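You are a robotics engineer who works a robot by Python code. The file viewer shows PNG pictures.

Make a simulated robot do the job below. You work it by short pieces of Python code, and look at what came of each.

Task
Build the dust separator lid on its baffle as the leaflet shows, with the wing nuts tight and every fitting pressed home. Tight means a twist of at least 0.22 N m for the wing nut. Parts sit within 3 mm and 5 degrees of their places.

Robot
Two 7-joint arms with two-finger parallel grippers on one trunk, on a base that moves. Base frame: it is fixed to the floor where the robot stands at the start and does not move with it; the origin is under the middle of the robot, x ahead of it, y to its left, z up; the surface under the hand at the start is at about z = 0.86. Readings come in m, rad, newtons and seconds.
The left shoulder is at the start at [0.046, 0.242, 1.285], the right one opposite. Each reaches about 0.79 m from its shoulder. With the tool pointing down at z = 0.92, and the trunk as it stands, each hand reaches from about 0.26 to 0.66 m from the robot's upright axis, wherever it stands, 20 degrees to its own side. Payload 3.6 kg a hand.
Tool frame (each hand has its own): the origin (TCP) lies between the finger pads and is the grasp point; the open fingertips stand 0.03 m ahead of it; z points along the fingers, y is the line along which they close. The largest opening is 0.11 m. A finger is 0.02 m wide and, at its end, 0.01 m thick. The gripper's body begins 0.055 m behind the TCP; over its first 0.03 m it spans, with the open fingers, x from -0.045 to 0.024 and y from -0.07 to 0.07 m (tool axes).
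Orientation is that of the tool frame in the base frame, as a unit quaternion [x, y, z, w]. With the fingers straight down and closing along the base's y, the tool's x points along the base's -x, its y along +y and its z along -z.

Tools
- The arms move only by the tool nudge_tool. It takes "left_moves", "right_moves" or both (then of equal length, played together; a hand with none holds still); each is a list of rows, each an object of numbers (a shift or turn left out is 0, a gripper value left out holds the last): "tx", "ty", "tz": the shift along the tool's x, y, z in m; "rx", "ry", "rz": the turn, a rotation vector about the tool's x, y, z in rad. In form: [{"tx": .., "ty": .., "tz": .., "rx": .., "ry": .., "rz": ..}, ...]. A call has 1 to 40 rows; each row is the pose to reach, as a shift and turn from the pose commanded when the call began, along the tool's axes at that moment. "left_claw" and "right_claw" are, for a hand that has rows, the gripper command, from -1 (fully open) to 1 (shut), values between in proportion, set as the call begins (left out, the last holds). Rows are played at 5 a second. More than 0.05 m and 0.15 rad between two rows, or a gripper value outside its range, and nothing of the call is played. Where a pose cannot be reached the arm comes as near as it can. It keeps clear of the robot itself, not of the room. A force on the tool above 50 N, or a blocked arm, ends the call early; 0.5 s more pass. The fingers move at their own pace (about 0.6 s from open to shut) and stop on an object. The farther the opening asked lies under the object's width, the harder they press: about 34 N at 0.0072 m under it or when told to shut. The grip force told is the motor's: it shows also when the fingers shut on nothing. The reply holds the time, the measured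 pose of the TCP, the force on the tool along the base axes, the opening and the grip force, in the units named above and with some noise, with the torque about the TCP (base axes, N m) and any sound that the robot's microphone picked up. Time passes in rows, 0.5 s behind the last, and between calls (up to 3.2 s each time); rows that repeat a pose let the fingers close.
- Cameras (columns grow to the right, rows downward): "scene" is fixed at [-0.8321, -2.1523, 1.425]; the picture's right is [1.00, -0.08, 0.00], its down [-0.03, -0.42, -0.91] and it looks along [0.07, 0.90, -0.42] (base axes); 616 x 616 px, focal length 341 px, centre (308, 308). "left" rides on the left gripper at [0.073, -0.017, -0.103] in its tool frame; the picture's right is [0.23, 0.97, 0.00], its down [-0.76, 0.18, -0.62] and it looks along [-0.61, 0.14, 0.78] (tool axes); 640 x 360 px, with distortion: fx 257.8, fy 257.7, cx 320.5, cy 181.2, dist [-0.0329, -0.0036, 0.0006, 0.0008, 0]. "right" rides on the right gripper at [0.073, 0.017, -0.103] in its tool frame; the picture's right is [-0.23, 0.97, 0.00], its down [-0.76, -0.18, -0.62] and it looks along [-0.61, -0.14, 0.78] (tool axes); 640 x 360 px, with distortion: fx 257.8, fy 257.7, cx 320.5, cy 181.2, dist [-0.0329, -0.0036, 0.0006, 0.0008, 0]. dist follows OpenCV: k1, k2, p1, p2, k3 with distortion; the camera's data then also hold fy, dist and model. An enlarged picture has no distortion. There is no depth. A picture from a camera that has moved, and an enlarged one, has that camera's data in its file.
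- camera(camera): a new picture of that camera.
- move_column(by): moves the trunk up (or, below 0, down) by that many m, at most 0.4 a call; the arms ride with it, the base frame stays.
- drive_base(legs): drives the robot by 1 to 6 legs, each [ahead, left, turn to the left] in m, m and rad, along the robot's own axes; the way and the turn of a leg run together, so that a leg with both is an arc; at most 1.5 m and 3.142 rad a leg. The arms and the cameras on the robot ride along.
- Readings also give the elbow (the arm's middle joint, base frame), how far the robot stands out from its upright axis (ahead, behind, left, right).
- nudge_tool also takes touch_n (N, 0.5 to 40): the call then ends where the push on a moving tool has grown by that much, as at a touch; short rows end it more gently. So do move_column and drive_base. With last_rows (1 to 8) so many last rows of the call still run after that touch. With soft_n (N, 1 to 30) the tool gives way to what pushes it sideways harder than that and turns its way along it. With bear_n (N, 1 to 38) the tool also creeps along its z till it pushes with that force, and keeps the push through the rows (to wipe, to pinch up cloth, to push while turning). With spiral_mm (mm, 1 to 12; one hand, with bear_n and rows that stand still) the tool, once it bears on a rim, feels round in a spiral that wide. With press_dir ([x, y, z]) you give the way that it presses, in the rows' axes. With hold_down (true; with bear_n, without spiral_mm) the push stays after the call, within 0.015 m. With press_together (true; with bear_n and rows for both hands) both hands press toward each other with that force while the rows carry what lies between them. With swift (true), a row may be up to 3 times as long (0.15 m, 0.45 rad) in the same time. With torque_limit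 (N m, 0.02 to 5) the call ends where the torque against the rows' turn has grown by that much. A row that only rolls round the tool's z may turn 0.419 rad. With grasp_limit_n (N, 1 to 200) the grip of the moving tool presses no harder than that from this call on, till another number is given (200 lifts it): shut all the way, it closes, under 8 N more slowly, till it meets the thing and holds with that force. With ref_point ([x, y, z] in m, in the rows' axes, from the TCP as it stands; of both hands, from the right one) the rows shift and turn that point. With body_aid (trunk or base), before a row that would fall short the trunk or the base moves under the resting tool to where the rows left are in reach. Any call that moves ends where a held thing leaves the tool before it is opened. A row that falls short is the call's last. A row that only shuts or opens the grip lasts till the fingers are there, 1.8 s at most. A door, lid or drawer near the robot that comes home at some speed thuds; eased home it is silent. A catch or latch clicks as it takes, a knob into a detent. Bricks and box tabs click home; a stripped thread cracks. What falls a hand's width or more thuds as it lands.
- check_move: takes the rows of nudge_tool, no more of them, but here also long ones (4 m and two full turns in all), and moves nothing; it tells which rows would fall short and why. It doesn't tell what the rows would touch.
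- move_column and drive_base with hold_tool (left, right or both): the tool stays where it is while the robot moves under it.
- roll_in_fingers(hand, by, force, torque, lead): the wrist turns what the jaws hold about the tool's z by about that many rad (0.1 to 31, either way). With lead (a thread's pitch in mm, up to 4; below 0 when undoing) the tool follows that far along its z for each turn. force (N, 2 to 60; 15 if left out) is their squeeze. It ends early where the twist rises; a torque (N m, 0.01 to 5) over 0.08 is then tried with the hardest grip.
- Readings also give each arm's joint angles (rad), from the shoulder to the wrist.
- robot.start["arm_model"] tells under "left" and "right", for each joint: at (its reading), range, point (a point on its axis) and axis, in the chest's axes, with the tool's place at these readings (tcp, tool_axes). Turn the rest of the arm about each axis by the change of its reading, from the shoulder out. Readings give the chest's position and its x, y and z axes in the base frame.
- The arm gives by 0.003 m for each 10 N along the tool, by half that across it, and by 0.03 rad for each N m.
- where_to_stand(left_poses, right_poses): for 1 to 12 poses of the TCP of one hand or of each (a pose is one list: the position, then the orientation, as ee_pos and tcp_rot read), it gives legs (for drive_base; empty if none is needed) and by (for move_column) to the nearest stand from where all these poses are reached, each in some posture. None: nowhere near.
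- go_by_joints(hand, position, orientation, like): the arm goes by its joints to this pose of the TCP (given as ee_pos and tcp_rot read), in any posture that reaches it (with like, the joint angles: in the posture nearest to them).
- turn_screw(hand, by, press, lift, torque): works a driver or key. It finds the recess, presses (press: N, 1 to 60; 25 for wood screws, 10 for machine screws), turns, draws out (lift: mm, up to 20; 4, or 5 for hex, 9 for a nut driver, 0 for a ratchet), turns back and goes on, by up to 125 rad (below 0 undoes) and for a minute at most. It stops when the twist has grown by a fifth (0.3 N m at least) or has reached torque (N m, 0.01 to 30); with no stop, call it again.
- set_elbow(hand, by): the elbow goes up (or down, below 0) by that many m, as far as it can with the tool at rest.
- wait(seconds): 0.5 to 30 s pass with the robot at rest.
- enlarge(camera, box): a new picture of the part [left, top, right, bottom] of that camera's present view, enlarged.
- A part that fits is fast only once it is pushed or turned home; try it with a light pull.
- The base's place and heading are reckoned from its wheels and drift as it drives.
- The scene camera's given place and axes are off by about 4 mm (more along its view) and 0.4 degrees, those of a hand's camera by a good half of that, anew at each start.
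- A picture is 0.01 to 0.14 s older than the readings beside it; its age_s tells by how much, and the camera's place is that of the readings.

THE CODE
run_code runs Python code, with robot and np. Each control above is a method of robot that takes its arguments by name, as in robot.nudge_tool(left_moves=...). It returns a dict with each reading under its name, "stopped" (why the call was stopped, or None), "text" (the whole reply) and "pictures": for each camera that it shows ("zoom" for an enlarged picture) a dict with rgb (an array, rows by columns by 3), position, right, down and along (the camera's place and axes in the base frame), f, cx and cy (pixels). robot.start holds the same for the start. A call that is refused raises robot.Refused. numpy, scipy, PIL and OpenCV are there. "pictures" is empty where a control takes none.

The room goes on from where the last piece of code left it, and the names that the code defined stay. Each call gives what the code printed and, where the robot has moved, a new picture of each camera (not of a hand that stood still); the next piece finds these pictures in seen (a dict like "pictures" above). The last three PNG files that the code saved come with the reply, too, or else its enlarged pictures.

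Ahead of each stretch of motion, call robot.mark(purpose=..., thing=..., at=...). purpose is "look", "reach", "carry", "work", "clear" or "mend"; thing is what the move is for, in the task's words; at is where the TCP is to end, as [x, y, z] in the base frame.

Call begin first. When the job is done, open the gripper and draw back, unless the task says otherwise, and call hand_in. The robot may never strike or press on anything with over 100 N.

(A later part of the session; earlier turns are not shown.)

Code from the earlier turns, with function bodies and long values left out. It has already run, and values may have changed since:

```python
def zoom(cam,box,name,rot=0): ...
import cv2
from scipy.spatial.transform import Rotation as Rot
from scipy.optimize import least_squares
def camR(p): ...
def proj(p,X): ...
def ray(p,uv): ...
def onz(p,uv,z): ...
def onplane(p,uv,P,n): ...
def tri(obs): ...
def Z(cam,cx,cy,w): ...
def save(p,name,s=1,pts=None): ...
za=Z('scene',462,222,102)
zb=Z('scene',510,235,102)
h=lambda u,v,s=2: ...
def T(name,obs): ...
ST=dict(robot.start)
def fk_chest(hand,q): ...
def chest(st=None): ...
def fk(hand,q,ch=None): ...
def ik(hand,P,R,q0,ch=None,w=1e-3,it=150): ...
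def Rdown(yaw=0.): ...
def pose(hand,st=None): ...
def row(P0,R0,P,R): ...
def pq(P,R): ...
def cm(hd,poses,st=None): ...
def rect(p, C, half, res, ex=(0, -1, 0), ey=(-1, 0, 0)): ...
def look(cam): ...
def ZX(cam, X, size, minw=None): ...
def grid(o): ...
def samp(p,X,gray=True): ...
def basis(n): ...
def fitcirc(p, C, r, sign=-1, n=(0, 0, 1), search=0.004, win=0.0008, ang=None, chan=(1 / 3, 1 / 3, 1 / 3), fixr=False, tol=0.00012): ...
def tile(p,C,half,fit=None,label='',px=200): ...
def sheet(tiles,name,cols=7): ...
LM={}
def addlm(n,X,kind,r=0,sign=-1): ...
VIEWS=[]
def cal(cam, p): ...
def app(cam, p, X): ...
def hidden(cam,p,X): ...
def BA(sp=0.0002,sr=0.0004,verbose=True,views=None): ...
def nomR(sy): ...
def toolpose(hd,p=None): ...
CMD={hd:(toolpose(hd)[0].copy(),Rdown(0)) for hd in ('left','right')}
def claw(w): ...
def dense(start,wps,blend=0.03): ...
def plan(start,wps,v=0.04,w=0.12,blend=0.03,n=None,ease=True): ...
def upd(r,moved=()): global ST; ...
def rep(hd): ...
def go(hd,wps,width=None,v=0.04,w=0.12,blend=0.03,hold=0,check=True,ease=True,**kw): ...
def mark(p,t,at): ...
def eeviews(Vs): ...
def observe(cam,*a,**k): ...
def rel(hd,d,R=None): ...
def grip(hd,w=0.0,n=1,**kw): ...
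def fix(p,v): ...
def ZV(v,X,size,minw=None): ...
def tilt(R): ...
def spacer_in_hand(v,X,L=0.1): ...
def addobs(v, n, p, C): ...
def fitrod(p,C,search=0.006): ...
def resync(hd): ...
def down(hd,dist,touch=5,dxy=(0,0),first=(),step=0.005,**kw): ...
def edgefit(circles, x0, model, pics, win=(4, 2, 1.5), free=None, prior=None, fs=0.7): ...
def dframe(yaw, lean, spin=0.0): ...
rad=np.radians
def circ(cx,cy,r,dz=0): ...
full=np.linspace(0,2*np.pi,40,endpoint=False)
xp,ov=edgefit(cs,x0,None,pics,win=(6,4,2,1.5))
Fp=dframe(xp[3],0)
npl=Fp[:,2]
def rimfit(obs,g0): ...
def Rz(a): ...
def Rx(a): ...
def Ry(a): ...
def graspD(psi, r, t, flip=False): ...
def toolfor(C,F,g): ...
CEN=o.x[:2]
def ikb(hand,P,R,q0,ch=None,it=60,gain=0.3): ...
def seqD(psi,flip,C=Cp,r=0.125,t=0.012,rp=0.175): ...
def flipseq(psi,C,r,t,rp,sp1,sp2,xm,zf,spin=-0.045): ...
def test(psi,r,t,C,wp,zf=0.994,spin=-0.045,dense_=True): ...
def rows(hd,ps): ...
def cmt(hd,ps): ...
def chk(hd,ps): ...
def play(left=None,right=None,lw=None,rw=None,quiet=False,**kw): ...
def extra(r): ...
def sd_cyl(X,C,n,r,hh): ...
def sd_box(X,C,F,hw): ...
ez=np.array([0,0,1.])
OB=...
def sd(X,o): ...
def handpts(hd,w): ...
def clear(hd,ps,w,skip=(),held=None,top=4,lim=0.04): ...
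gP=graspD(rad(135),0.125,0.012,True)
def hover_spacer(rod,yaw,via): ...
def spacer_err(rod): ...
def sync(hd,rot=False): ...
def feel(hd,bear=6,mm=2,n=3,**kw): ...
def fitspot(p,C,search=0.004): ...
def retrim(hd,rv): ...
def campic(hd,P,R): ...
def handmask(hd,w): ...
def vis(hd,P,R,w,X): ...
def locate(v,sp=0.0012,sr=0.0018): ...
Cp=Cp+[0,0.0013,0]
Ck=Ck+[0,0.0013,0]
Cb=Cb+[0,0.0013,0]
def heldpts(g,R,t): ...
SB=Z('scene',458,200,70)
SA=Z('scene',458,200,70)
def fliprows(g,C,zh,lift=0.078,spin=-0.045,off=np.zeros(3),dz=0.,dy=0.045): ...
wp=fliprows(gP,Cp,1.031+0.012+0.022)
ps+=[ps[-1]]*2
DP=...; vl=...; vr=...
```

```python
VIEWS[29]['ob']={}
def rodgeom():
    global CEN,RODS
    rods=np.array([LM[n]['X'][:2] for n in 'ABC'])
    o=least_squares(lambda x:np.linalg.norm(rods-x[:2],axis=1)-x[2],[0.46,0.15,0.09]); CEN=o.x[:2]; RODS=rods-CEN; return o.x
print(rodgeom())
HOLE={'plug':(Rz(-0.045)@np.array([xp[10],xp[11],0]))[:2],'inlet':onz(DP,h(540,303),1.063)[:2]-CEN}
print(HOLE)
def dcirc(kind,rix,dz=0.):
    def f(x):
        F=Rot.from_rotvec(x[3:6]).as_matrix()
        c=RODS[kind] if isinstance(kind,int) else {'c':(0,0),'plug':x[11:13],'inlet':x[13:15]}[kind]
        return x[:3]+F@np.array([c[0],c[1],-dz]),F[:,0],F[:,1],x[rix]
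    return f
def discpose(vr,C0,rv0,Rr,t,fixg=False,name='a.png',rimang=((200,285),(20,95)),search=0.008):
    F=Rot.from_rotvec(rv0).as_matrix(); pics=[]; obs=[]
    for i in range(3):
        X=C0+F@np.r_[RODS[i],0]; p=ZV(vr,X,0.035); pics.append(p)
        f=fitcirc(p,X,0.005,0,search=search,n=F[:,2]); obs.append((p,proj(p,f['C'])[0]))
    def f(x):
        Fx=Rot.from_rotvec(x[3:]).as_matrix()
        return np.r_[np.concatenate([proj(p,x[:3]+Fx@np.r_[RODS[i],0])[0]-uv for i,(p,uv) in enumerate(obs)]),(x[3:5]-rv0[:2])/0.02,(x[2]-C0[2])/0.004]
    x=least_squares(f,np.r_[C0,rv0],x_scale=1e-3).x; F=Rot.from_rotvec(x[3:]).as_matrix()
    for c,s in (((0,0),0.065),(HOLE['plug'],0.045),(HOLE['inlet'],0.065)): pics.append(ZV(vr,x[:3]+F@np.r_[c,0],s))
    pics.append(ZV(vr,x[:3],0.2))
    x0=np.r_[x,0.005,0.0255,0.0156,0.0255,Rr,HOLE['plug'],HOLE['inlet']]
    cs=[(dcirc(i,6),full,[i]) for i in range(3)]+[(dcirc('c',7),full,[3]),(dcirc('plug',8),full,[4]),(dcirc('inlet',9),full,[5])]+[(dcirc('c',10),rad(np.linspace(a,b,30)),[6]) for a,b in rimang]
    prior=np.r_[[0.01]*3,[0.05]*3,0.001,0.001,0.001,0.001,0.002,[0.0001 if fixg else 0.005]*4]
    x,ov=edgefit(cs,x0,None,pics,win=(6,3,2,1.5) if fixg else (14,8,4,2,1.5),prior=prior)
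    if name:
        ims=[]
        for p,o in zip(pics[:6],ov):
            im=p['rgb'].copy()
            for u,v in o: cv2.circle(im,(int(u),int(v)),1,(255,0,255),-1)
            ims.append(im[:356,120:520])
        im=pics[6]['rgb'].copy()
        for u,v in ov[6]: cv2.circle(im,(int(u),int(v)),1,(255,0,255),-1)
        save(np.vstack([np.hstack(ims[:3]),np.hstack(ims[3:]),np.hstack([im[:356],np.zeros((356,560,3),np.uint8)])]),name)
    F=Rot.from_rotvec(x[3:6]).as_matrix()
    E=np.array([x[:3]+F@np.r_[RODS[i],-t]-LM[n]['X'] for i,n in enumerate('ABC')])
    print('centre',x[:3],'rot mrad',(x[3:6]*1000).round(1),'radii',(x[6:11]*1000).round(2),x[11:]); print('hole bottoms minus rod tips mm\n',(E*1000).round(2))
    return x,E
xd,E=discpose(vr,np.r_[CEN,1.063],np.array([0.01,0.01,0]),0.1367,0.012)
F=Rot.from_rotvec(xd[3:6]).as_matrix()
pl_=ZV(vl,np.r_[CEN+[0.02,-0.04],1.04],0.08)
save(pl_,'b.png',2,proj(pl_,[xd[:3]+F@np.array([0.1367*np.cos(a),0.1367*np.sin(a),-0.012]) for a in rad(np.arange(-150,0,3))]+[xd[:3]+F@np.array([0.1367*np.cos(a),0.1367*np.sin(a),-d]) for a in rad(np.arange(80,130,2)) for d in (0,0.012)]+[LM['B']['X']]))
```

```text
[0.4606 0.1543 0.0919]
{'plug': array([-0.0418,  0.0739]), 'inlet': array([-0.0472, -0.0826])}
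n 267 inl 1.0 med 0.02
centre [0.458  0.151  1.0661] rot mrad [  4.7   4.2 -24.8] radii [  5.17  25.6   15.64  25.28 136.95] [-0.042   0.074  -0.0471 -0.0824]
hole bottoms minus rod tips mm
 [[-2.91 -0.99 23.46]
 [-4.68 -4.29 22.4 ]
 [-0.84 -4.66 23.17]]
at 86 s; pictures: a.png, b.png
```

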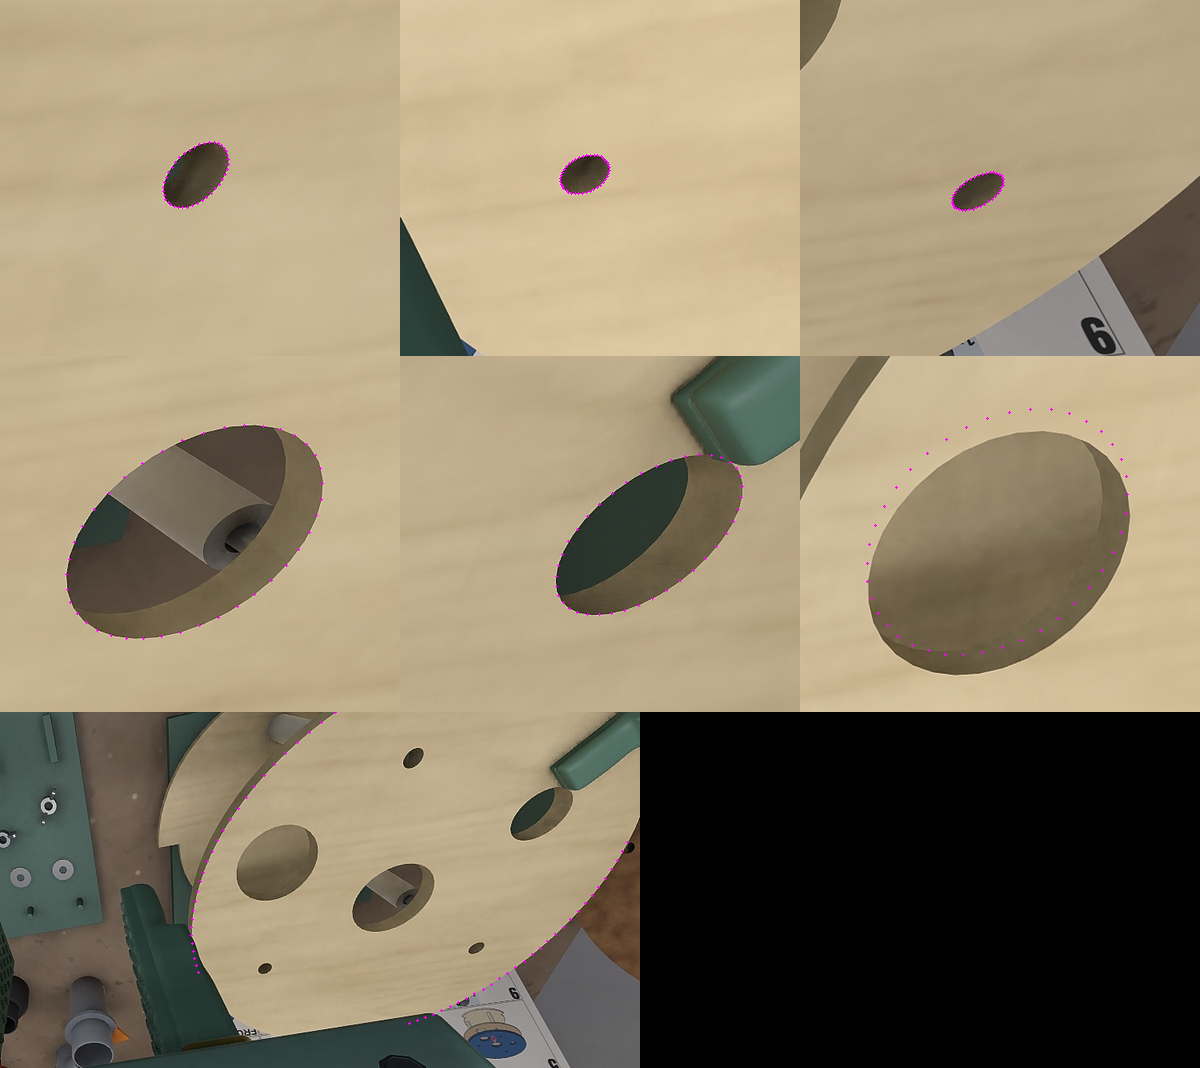

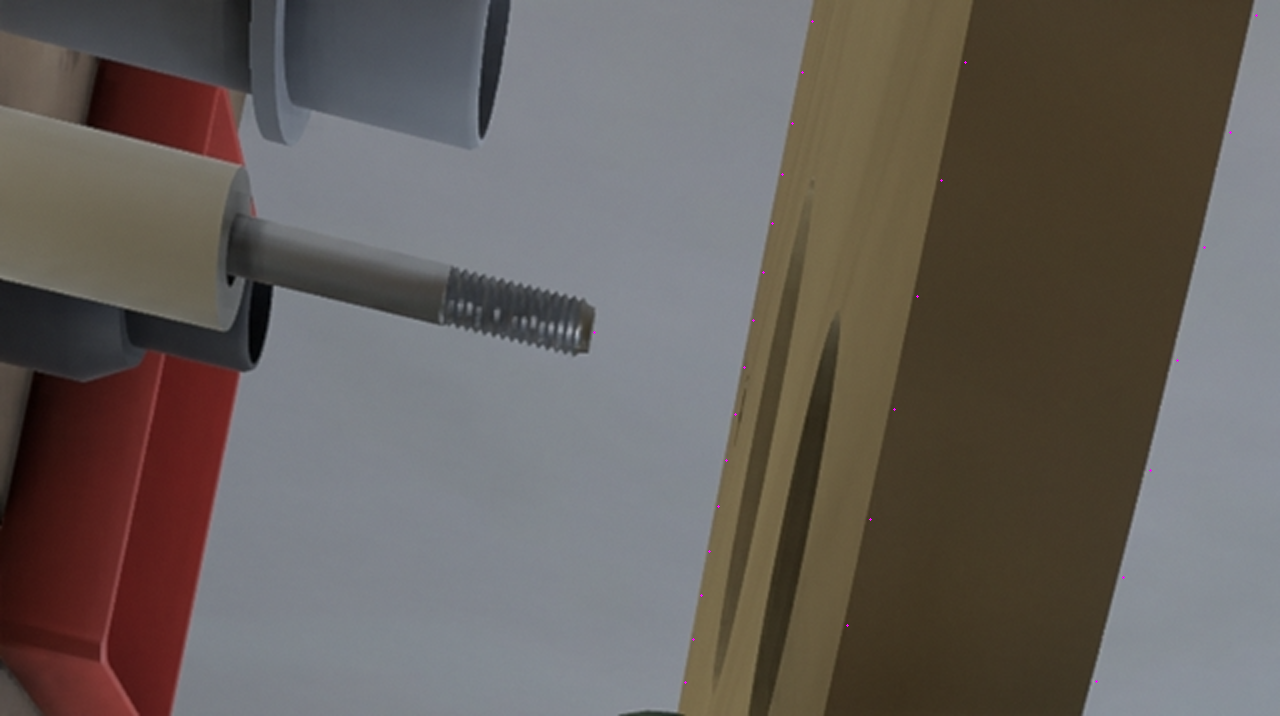

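```python
X=onplane(DP,h(540,303),xd[:3],F[:,2]); HOLE['inlet']=(F.T@(X-xd[:3]))[:2]
xd,E=discpose(vr,xd[:3],xd[3:6],0.1367,0.012,name=None,search=0.002); HOLE['plug']=xd[11:13].copy(); HOLE['inlet']=xd[13:15].copy()
def dcorr(xd,ztop,gain=1.0,tiltgain=1.0):
    rv=-xd[3:6]*np.array([tiltgain,tiltgain,gain]); dR=Rot.from_rotvec(rv).as_matrix(); P,R=CMD['left']
    tgt=np.r_[xd[:2]+(CEN-xd[:2])*gain,ztop]
    return (tgt+dR@(P-xd[:3]),dR@R)
go('left',[dcorr(xd,1.031+0.012+0.0035)],v=0.006,hold=2)
def dmeas(ztop,Rr,t,name=None):
    vr=locate(observe('right',name=None,skip=('A','B','C','P3')))
    return discpose(vr,np.r_[CEN,ztop],np.zeros(3),Rr,t,fixg=True,name=name,search=0.006)
xd,E=dmeas(1.0465,0.137,0.012,'a.png')
```

```text
n 304 inl 1.0 med 0.04
centre [0.458  0.1509 1.0662] rot mrad [  5.4   3.7 -25.3] radii [  5.17  25.59  15.63  25.59 136.83] [-0.042   0.0739 -0.0423 -0.0816]
hole bottoms minus rod tips mm
 [[-2.94 -1.01 23.49]
 [-4.74 -4.37 22.45]
 [-0.83 -4.76 23.32]]
left pos [0.3768 0.2464 1.0395] err mm [ 0.1 -1.5  1. ] mrad [-0.4  4.2 -5.2] | ee-cam [-0.  -0.1 -0.4] | F [-0.3, -0.3, -4.0] M [0.37, 0.34, 0.04] w 0.0123 g 33.6 q [ 1.36  1.36 -2.25  2.1   0.97  0.9  -2.03]
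view 30 right ['W1', 'W2', 'W3', 'N1', 'N2', 'N3', 'P1', 'P2', 'P5', 'P6', 'P7', 'P8']
n 308 inl 1.0 med 0.02
centre [0.461  0.1536 1.0463] rot mrad [-2.  -2.6 -1. ] radii [  5.16  25.57  15.62  25.6  136.84] [-0.042   0.0739 -0.0423 -0.0816]
hole bottoms minus rod tips mm
 [[ 0.41 -0.61  3.13]
 [ 0.34 -0.75  3.45]
 [ 0.5  -0.76  3.28]]
at 88 s; pictures: scene, left, a.png
```

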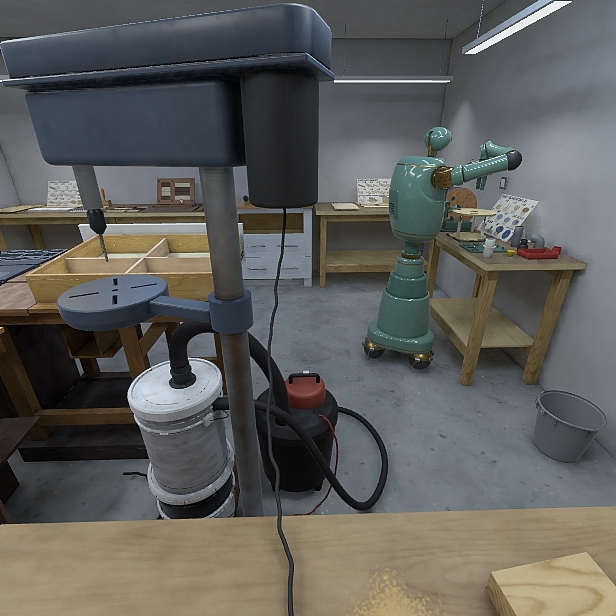

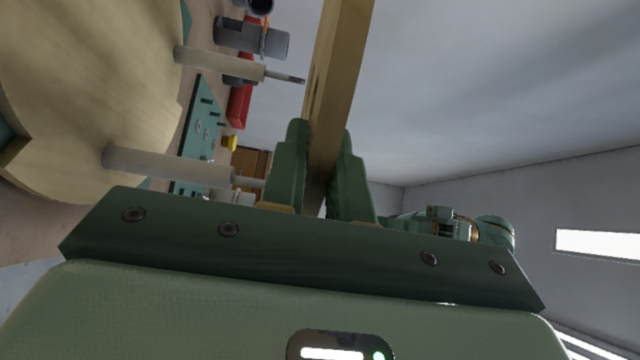

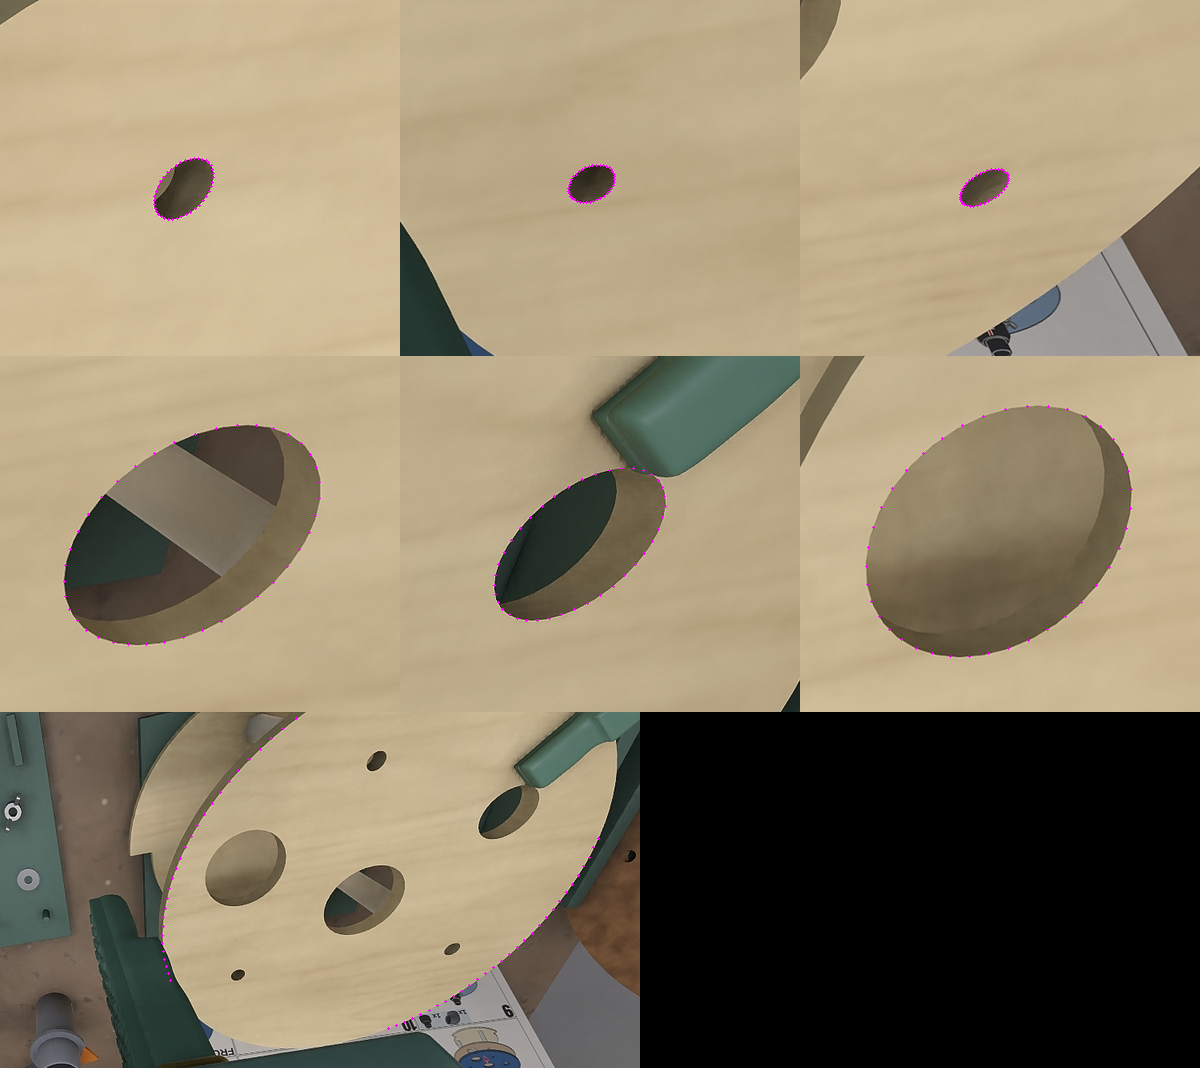

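```python
r=down('left',0.057,touch=4,dxy=(-0.0003,0.0005),first=(0.001,0.002,0.004,0.006),step=0.003)
z=CMD['left'][0][2]+0.007
xd,E=dmeas(z,0.137,0.012,'a.png')
```

```text
>> ["stopped in row 13 (left hand): the force on the tool changed by as much as was asked; the commanded pose now lies on the row's line, as far along as the tool got"]
left pos [0.3772 0.2489 1.0144] err mm [0.8 0.6 0.3] mrad [-0.3  2.5 -6.5] | ee-cam [-1.1 -1.  -0.5] | F [0.2, 0.2, -4.2] M [0.4, 0.41, -0.04] w 0.0123 g 33.5 q [ 1.17  1.31 -2.12  2.01  0.92  0.96 -2.04]
view 31 right ['W1', 'W2', 'W3', 'N1', 'N2', 'N3', 'P1', 'P2', 'P5', 'P6', 'P7', 'P8']
n 287 inl 0.97 med 0.04
centre [0.4597 0.1554 1.0215] rot mrad [-3.6 -2.5 -1. ] radii [  5.2   25.58  15.61  25.58 136.83] [-0.0421  0.0739 -0.0423 -0.0816]
hole bottoms minus rod tips mm
 [[ -0.87   1.08 -21.7 ]
 [ -0.94   0.94 -21.29]
 [ -0.78   0.93 -21.71]]
at 91 s; pictures: scene, left, a.png
```

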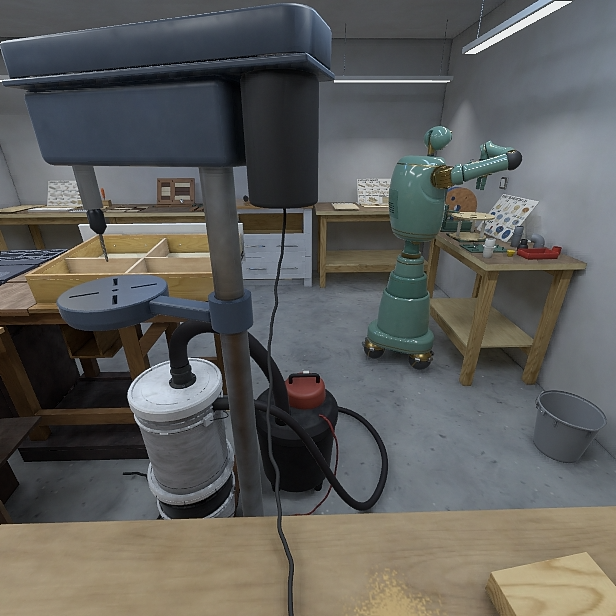

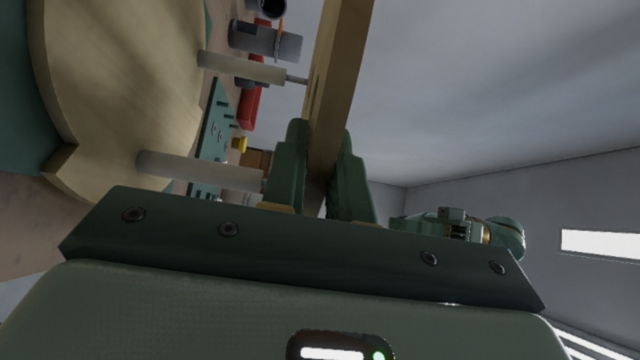

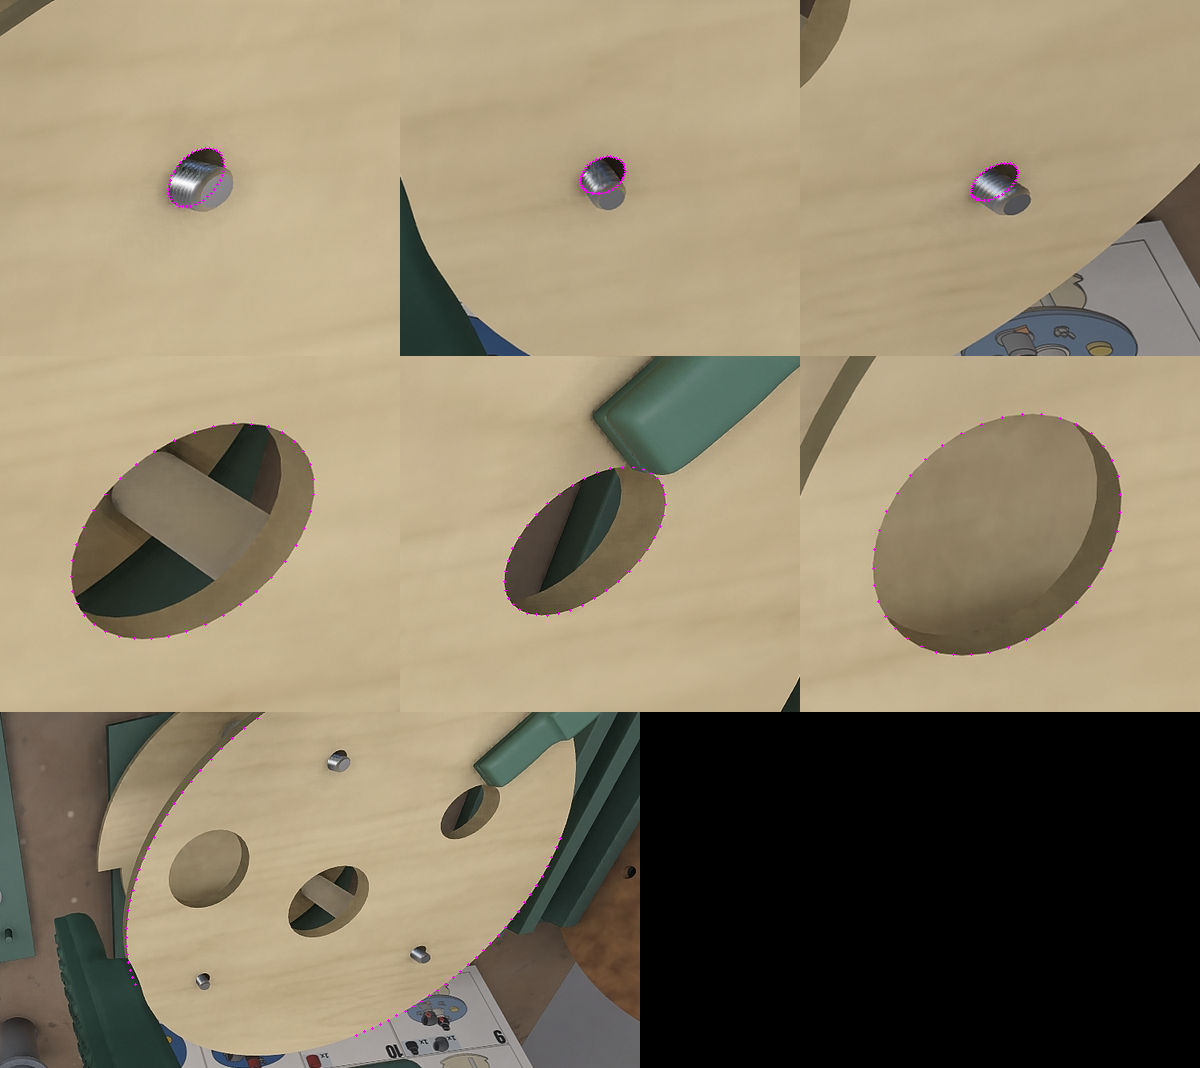

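```python
r=down('left',0.032,touch=4.5,dxy=(0.0006,-0.0008),first=(0.001,0.003),step=0.003)
z=CMD['left'][0][2]+0.007
xd,E=dmeas(z,0.137,0.012,None)
```

```text
>> ["stopped in row 12 (left hand): the force on the tool changed by as much as was asked; the commanded pose now lies on the row's line, as far along as the tool got"]
left pos [0.3779 0.2467 0.9852] err mm [ 0.9 -0.8 -0.1] mrad [-10.6  -6.   -6.2] | ee-cam [-1.3  0.2  0.1] | F [0.6, 0.4, -0.3] M [0.22, 0.11, 0.02] w 0.0123 g 33.7 q [ 1.09  1.23 -2.1   1.9   0.88  1.06 -2.08]
view 32 right ['W1', 'W2', 'W3', 'N1', 'N2', 'N3', 'P1', 'P2', 'P5', 'P6', 'P7', 'P8']
n 281 inl 1.0 med 0.06
centre [0.4606 0.1539 0.9948] rot mrad [-15.6 -11.6  -1.3] radii [  5.18  25.6   15.62  25.58 136.89] [-0.042   0.0739 -0.0423 -0.0817]
hole bottoms minus rod tips mm
 [[  0.15  -0.52 -49.01]
 [  0.04  -0.68 -46.55]
 [  0.26  -0.71 -48.71]]
at 94 s; pictures: scene, left, 767_zoom.png, 768_zoom.png, 769_zoom.png
```

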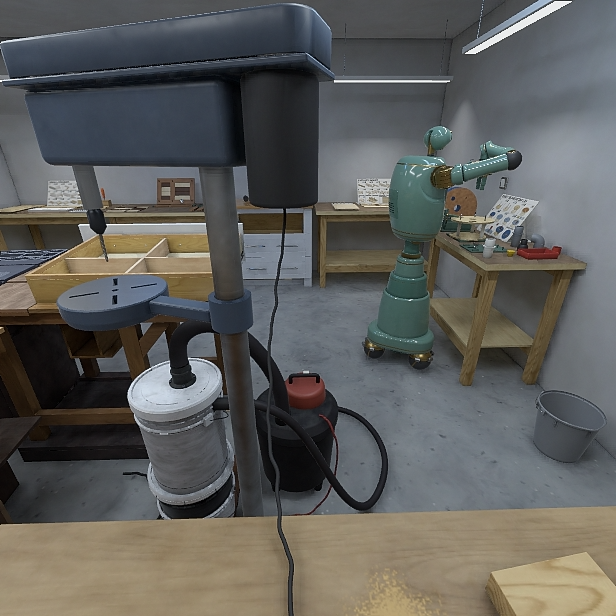

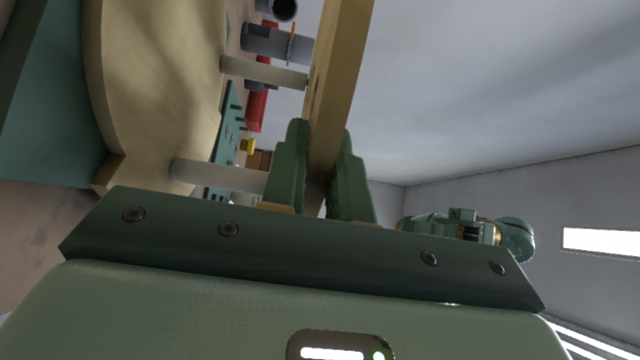

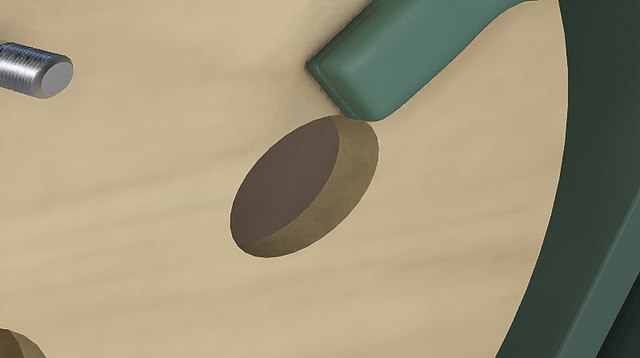

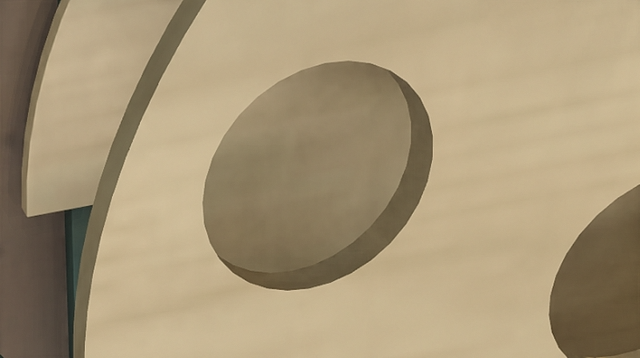

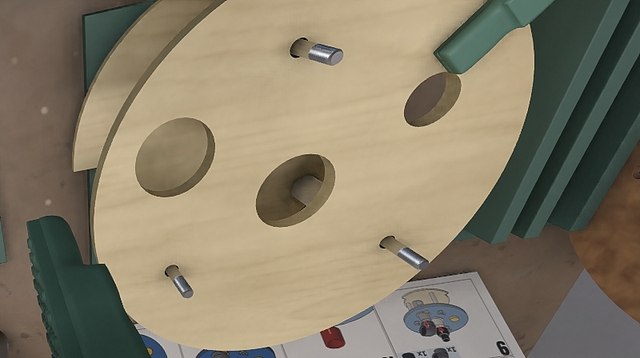

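```python
vr=VIEWS[-1]
SC=Z('scene',462,207,60); save(SC,'a.png',1.5)
RK=ZV(vr,Ck+[0,0,-0.02],0.25)
if RK is None: RK=fix(Z('right',590,80,100),vr)
save(RK,'b.png',1.5)
# scene camera correction from known points
def scenefix(p,pts):
    def mk(x):
        q=dict(p); R=camR(p).T@Rot.from_rotvec(x[:3]).as_matrix(); q['right'],q['down'],q['along']=R.T; q['position']=p['position']+x[3:]; return q
    o=least_squares(lambda x:np.r_[np.concatenate([(proj(mk(x) if pp is p else {**pp,**{k:mk(x)[k] for k in ('right','down','along','position')}},X)[0]-uv) for pp,X,uv in pts])/0.5,x[:3]/0.007,x[3:]/0.005],np.zeros(6),x_scale=1e-3)
    print(o.x,o.fun.round(1)); return {k:mk(o.x)[k] for k in ('right','down','along','position')}
SFIX=scenefix(za,[(za,LM['A']['X'],h(456,392,1.5)),(za,LM['B']['X'],h(677,406,1.5)),(za,LM['C']['X'],h(586,371,1.5)),(zb,LM['S2']['X'],h(379,432,1.5)),(zb,LM['S3']['X'],h(429,452,1.5)),(za,Cp+Fp@np.array([xp[7],xp[8],0]),h(336,386,1.5)),(za,Cp+Fp@np.array([xp[13],xp[14],0]),h(529,271,1.5))])
SCf={**SC,**SFIX}
save(rect(SCf,Ck,0.17,0.0005,ex=Fp[:,0],ey=-Fp[:,1]),'c.png')
```

```text
[ 0.006  -0.0078 -0.0036 -0.0013 -0.0029 -0.0013] [-0.4 -0.3  0.6 -0.8  0.7  0.1  0.7  0.9 -0.7  0.1  0.4  0.2 -1.3 -0.2  0.9 -1.1 -0.5 -0.3 -0.6 -0.3]
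at 94 s; pictures: a.png, b.png, c.png
```

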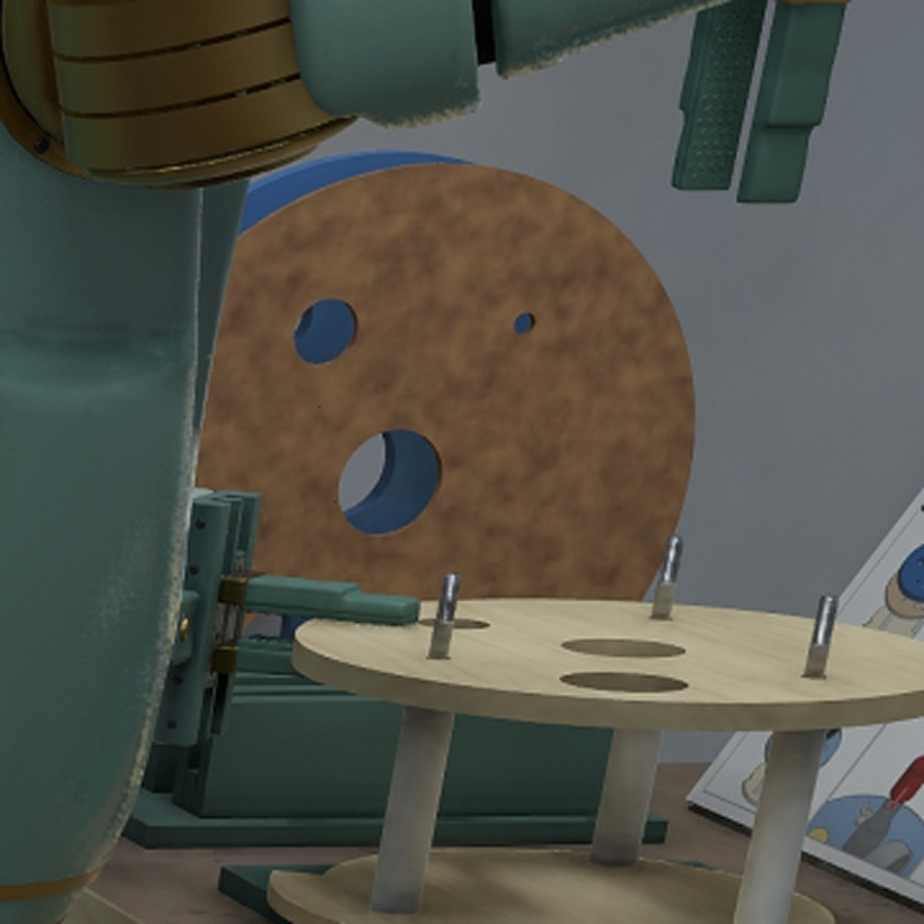

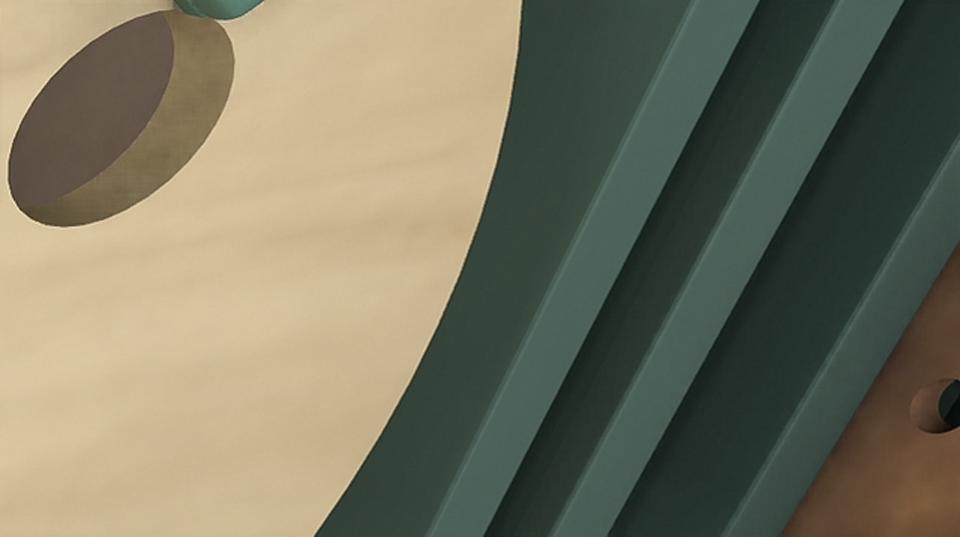

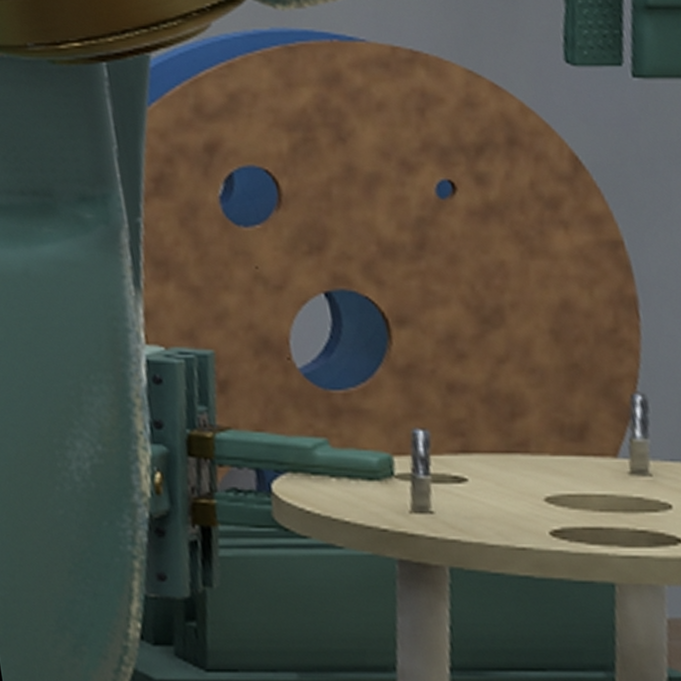

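```python
OB['ply']=('c',np.r_[CEN,0.988],ez,0.137,0.006)
OB['cork']=('c',Ck-npl*0.0025,npl,0.15,0.003); OB['blue']=('c',Cb-npl*0.006,npl,0.15,0.006)
gK=graspD(rad(128),0.149,0.005,True); GK=toolfor(Ck,Fp,gK); preK=(GK[0]+[-0.012,0,0.045],GK[1])
P0,R0=CMD['left']; P0=P0+[0,0,0.0028]
def mixR(Ra,Rb,f): return Ra@Rot.from_rotvec(f*Rot.from_matrix(Ra.T@Rb).as_rotvec()).as_matrix()
def backto(P0,R0,pre,out=(-0.058,0.018,0)):
    P1=P0+out
    return [(P1,R0),(P1+[0.01,0.005,0.09],mixR(R0,pre[1],0.12)),(np.array([0.365,0.345,1.2]),mixR(R0,pre[1],0.55)),(pre[0]+[-0.003,-0.025,0.04],mixR(R0,pre[1],0.93)),pre]
psK=plan((P0,R0),backto(P0,R0,preK),v=0.035,w=0.1,blend=0.025); print(len(psK),chk('left',psK+[GK]))
clear('left',psK,0.032,top=8); clear('left',[GK],0.032)
```

```text
20 True
clearance [('ply', 'finger', 10, 1), ('cork', 'finger', 17, 19), ('rack', 'camera', 25, 0), ('cork', 'camera', 26, 4), ('blue', 'finger', 32, 19)]
clearance [('cork', 'finger', 13, 0), ('blue', 'finger', 23, 0)]
at 94 s; pictures: scene
```

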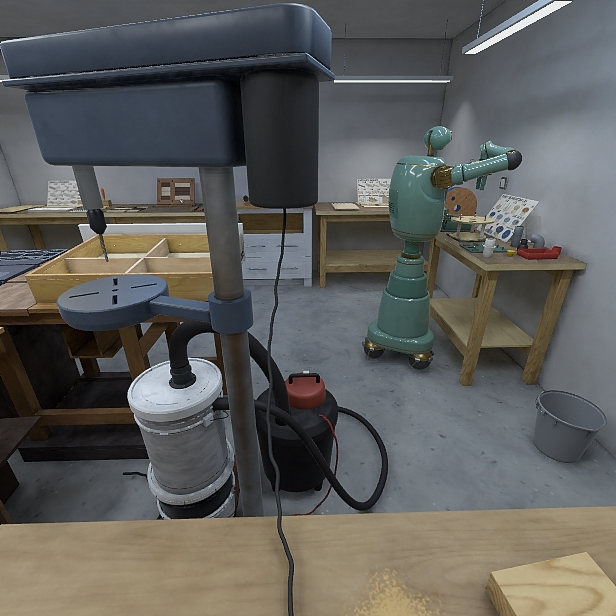

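```python
mark('clear','plywood disc',P0+[-0.058,0.018,0])
play(left=[(P0,R0)]*2,lw=0.032,quiet=True)
mark('reach','cork disc',GK[0])
play(left=psK+[psK[-1]]); print(ST['left_elbow'])
vl=locate(observe('left',name=None)); print(vl['tP'],preK[0],(1000*Rot.from_matrix(vl['tR']@GK[1].T).as_rotvec()).round(1))
def rimcheck(vl,C,R,t):
    def cf(back):
        def f(x):
            F=dframe(x[1],x[2]); return C+Fp[:,2]*x[0]-F[:,2]*(x[3] if back else 0),F[:,0],F[:,1],R
        return f
    pics=[ZV(vl,C+Fp@np.array([-0.05,0.14,0]),0.06),ZV(vl,C+Fp@np.array([0.02,0.148,0]),0.06)]
    pics=[p for p in pics if p is not None]; aa=rad(np.linspace(70,128,40))
    x,ov=edgefit([(cf(0),aa,list(range(len(pics)))),(cf(1),aa,list(range(len(pics))))],[0,xp[3],0,t],None,pics,win=(14,6,2),prior=np.array([0.004,0.01,0.002,0.0005]))
    save(pics[0],'a.png',1.5,ov[0]); print('shift along normal, yaw, lean, thickness',x); return x
xk=rimcheck(vl,Ck,0.15,0.005)
xd,E=dmeas(0.994,0.137,0.012,None); save(Z('scene',474,218,60),'b.png')
```

```text
left pos [0.384  0.4492 1.1856] err mm [ 0.5 -0.  -0.9] mrad [-2.9  3.3 -8.3] | ee-cam [ 0.7  0.1 -1.5] | F [0.2, 0.4, -0.5] M [0.03, -0.03, -0.04] w 0.0322 g 0.1 q [ 0.09  2.54 -0.6   2.25 -0.24  0.07 -0.66]
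[0.065, 0.4325, 1.5379]
view 33 left ['W3', 'N2', 'N3', 'A', 'B', 'C', 'P3', 'P8']
[0.3848 0.4495 1.1853] [0.3835 0.4492 1.1865] [-0.8  1.3 -8.4]
n 36 inl 1.0 med 0.02
shift along normal, yaw, lean, thickness [-0.0018 -0.0387 -0.0001  0.005 ]
view 34 right ['W1', 'W2', 'W3', 'N1', 'N2', 'N3', 'P1', 'P2', 'P5', 'P6', 'P7', 'P8']
n 282 inl 0.99 med 0.04
centre [0.4606 0.1535 0.9941] rot mrad [ 0.1 -2.9 -1.1] radii [  5.16  25.58  15.63  25.58 136.89] [-0.042   0.0739 -0.0423 -0.0817]
hole bottoms minus rod tips mm
 [[ -0.03  -0.75 -49.12]
 [ -0.11  -0.9  -48.91]
 [  0.07  -0.91 -48.75]]
at 100 s; pictures: scene, left, a.png, b.png
```

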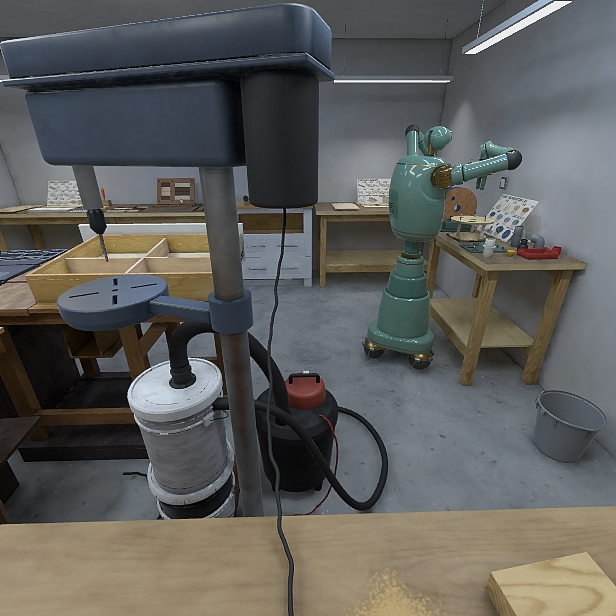

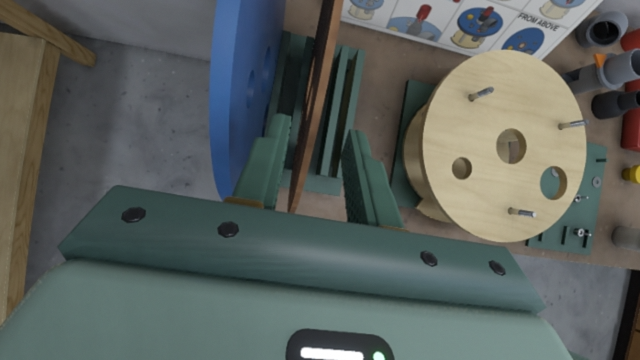

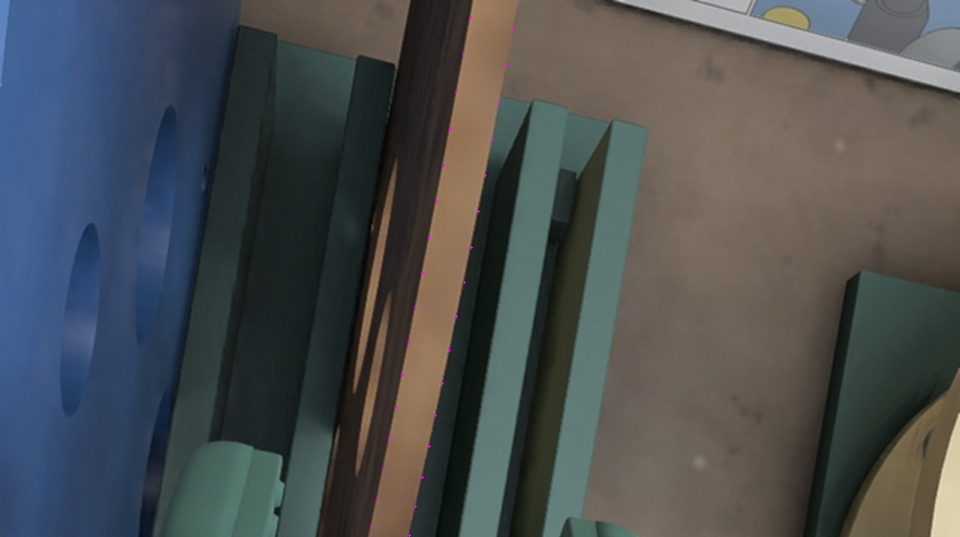

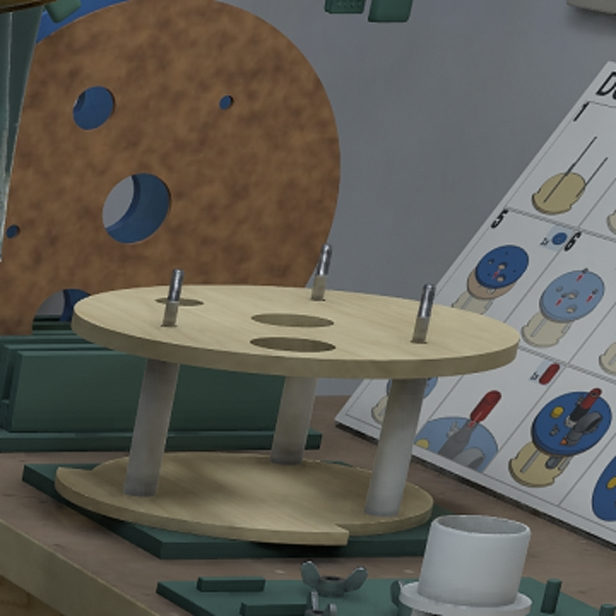

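```python
Ck=Ck+Fp[:,2]*xk[0]; Cb=Cb+Fp[:,2]*xk[0]*0.5
gK=graspD(rad(128),0.1692,0.005,True); GK=toolfor(Ck,Fp,gK)
OB['blue']=('c',Cb-npl*0.006,npl,0.15,0.006); OB.pop('cork')
wp=fliprows(gK,Ck,1.031+0.005+0.025,dz=0.015,dy=0.07)
ps=plan(wp[0],wp[1:],v=0.028,w=0.08,blend=0.05); print(len(ps))
clear('left',ps,0.005,held=heldpts(gK,0.15,0.005),top=6,lim=0.06)
fin=toolfor(np.r_[CEN,0.999],Rz(-0.045),gK)
print(cmt('left',[GK,wp[0]]+ps+[fin]))
clear('left',[fin,(fin[0]+[-0.03,0.012,0],fin[1])],0.03,top=6,lim=0.07)
q=ST['left_joint angles']
for s in [GK,wp[0]]+ps[::3]+[fin]:
    q,e1,e2=ik('left',*s,q); print(q.round(2),round(e1,4))
```

```text
23
clearance [('rodC', 'held', 25, 22), ('rodA', 'held', 25, 22), ('rodB', 'held', 25, 22), ('rack', 'held', 26, 0), ('blue', 'camera', 49, 18), ('ply', 'held', 50, 5)]
every row is in reach
clearance [('ply', 'finger', 2, 0), ('rack', 'camera', 27, 0), ('rack', 'body', 33, 0), ('blue', 'camera', 41, 1), ('blue', 'wrist', 50, 0), ('rack', 'finger', 59, 0)]
[ 0.03  2.49 -0.61  2.27 -0.23 -0.03 -0.65] 0.0
[ 0.27  2.53 -0.56  2.21 -0.78  0.33 -0.22] 0.0
[ 0.29  2.51 -0.56  2.2  -0.77  0.37 -0.24] 0.0
[ 0.44  2.39 -0.51  2.08 -0.7   0.68 -0.35] 0.0
[ 0.51  2.29 -0.51  2.02 -0.6   0.84 -0.37] 0.0
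[ 0.6   2.18 -0.59  2.07 -0.5   0.82 -0.34] 0.0
[ 0.73  2.06 -0.75  2.14 -0.37  0.75 -0.34] 0.0
[ 0.92  1.92 -1.1   2.22 -0.17  0.63 -0.51] 0.0
[ 1.14  1.74 -1.61  2.21  0.25  0.62 -1.05] 0.0
[ 1.1   1.55 -1.86  2.03  0.44  0.88 -1.48] 0.0
[ 1.    1.37 -1.94  1.82  0.47  1.06 -1.69] 0.0
at 100 s; pictures: scene
```

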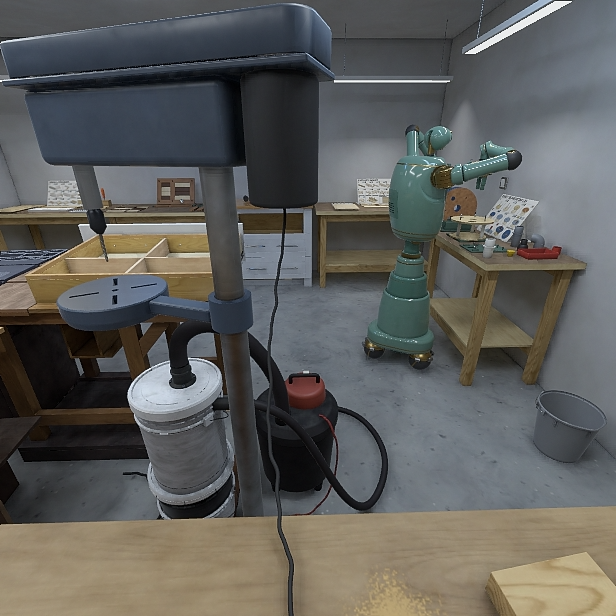

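```python
gK=graspD(rad(128),0.1697,0.005,True); GK=toolfor(Ck,Fp,gK)
retrim('left',(0,2,-6)); CMD['left']=(CMD['left'][0]+[0.001,0.0002,-0.0006],CMD['left'][1])
mark('reach','cork disc',GK[0])
go('left',[GK],v=0.012,hold=1)
vl=locate(observe('left',name=None)); d=Fp.T@(vl['tP']-Ck); print(d,np.hypot(*d[:2]),(1000*Rot.from_matrix(vl['tR']@GK[1].T).as_rotvec()).round(1))
if abs(np.hypot(*d[:2])-0.1697)<0.0015 and abs(d[2]+0.0025)<0.002:
    grip('left',0.0)
save(Z('scene',458,200,45),'a.png')
```

```text
left pos [0.3839 0.451  1.157 ] err mm [ 1.1 -0.5 -0.9] mrad [-0.3  3.8 -0.1] | ee-cam [-0.4 -1.1 -1.1] | F [0.0, -0.2, 0.2] M [-0.01, -0.01, -0.02] w 0.0322 g 0.0 q [ 0.02  2.49 -0.61  2.26 -0.23 -0.03 -0.65]
view 35 left ['W1', 'W3', 'N3', 'A', 'B', 'C', 'P2', 'P3', 'P5', 'P6', 'P8']
[-0.1033  0.133  -0.0019] 0.16838242620790286 [-0.8  1.6  1.4]
left pos [0.3841 0.4507 1.1573] err mm [ 1.3 -0.8 -0.5] mrad [-2.3  3.2  1.3] | ee-cam [-0.9 -1.6  0.1] | F [-0.3, -0.2, -0.5] M [-0.01, 0.02, 0.01] w 0.0039 g 34.1 q [ 0.03  2.49 -0.61  2.27 -0.23 -0.03 -0.65]
at 102 s; pictures: scene, left, a.png
```

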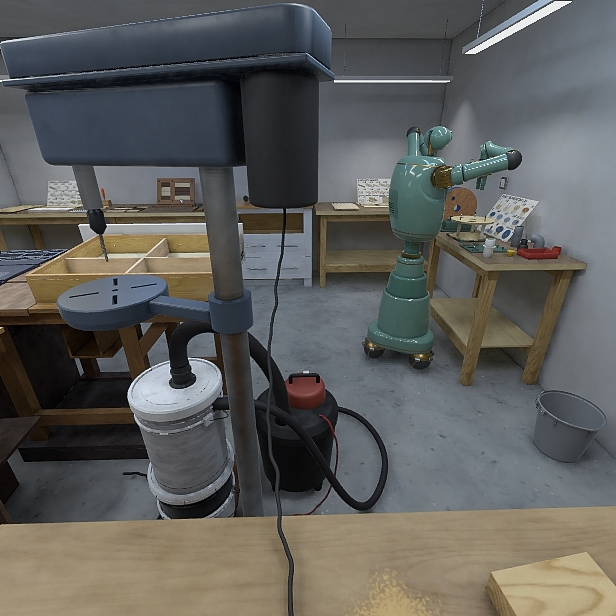

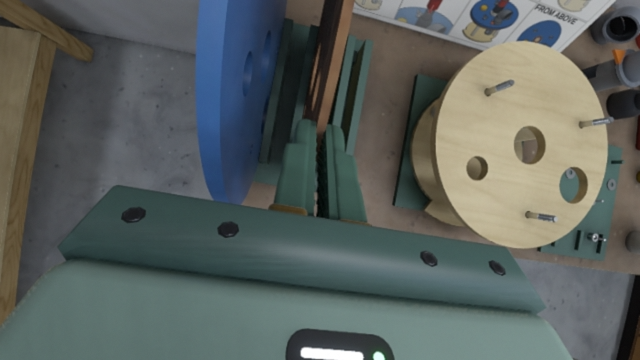

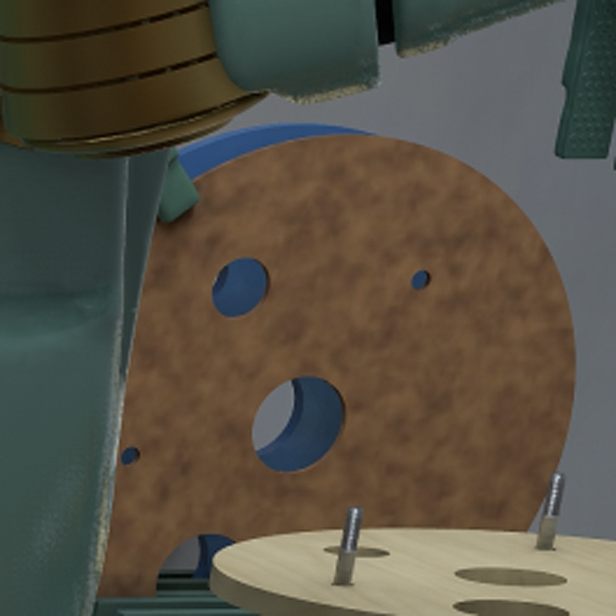

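```python
SB=Z('scene',458,200,45)
mark('carry','cork disc',toolfor(np.r_[CEN,0.999],Rz(-0.045),gK)[0])
go('left',[rel('left',(0,0,0.04))],v=0.01,hold=2)
SA=Z('scene',458,200,45)
save(np.hstack([rect({**SB,**SFIX},Ck,0.16,0.0005,ex=Fp[:,0],ey=-Fp[:,1]),rect({**SA,**SFIX},Ck+[0,0,0.04],0.16,0.0005,ex=Fp[:,0],ey=-Fp[:,1])]),'a.png')
```

```text
left pos [0.3822 0.4498 1.1983] err mm [-0.6 -1.7  0.5] mrad [ 5.1 -1.3 -0.8] | ee-cam [-0.6 -0.3 -0.9] | F [-0.6, 0.0, -1.6] M [-0.05, 0.15, -0.03] w 0.0039 g 34.2 q [ 0.13  2.56 -0.6   2.26 -0.36  0.11 -0.54]
at 104 s; pictures: scene, left, a.png
```

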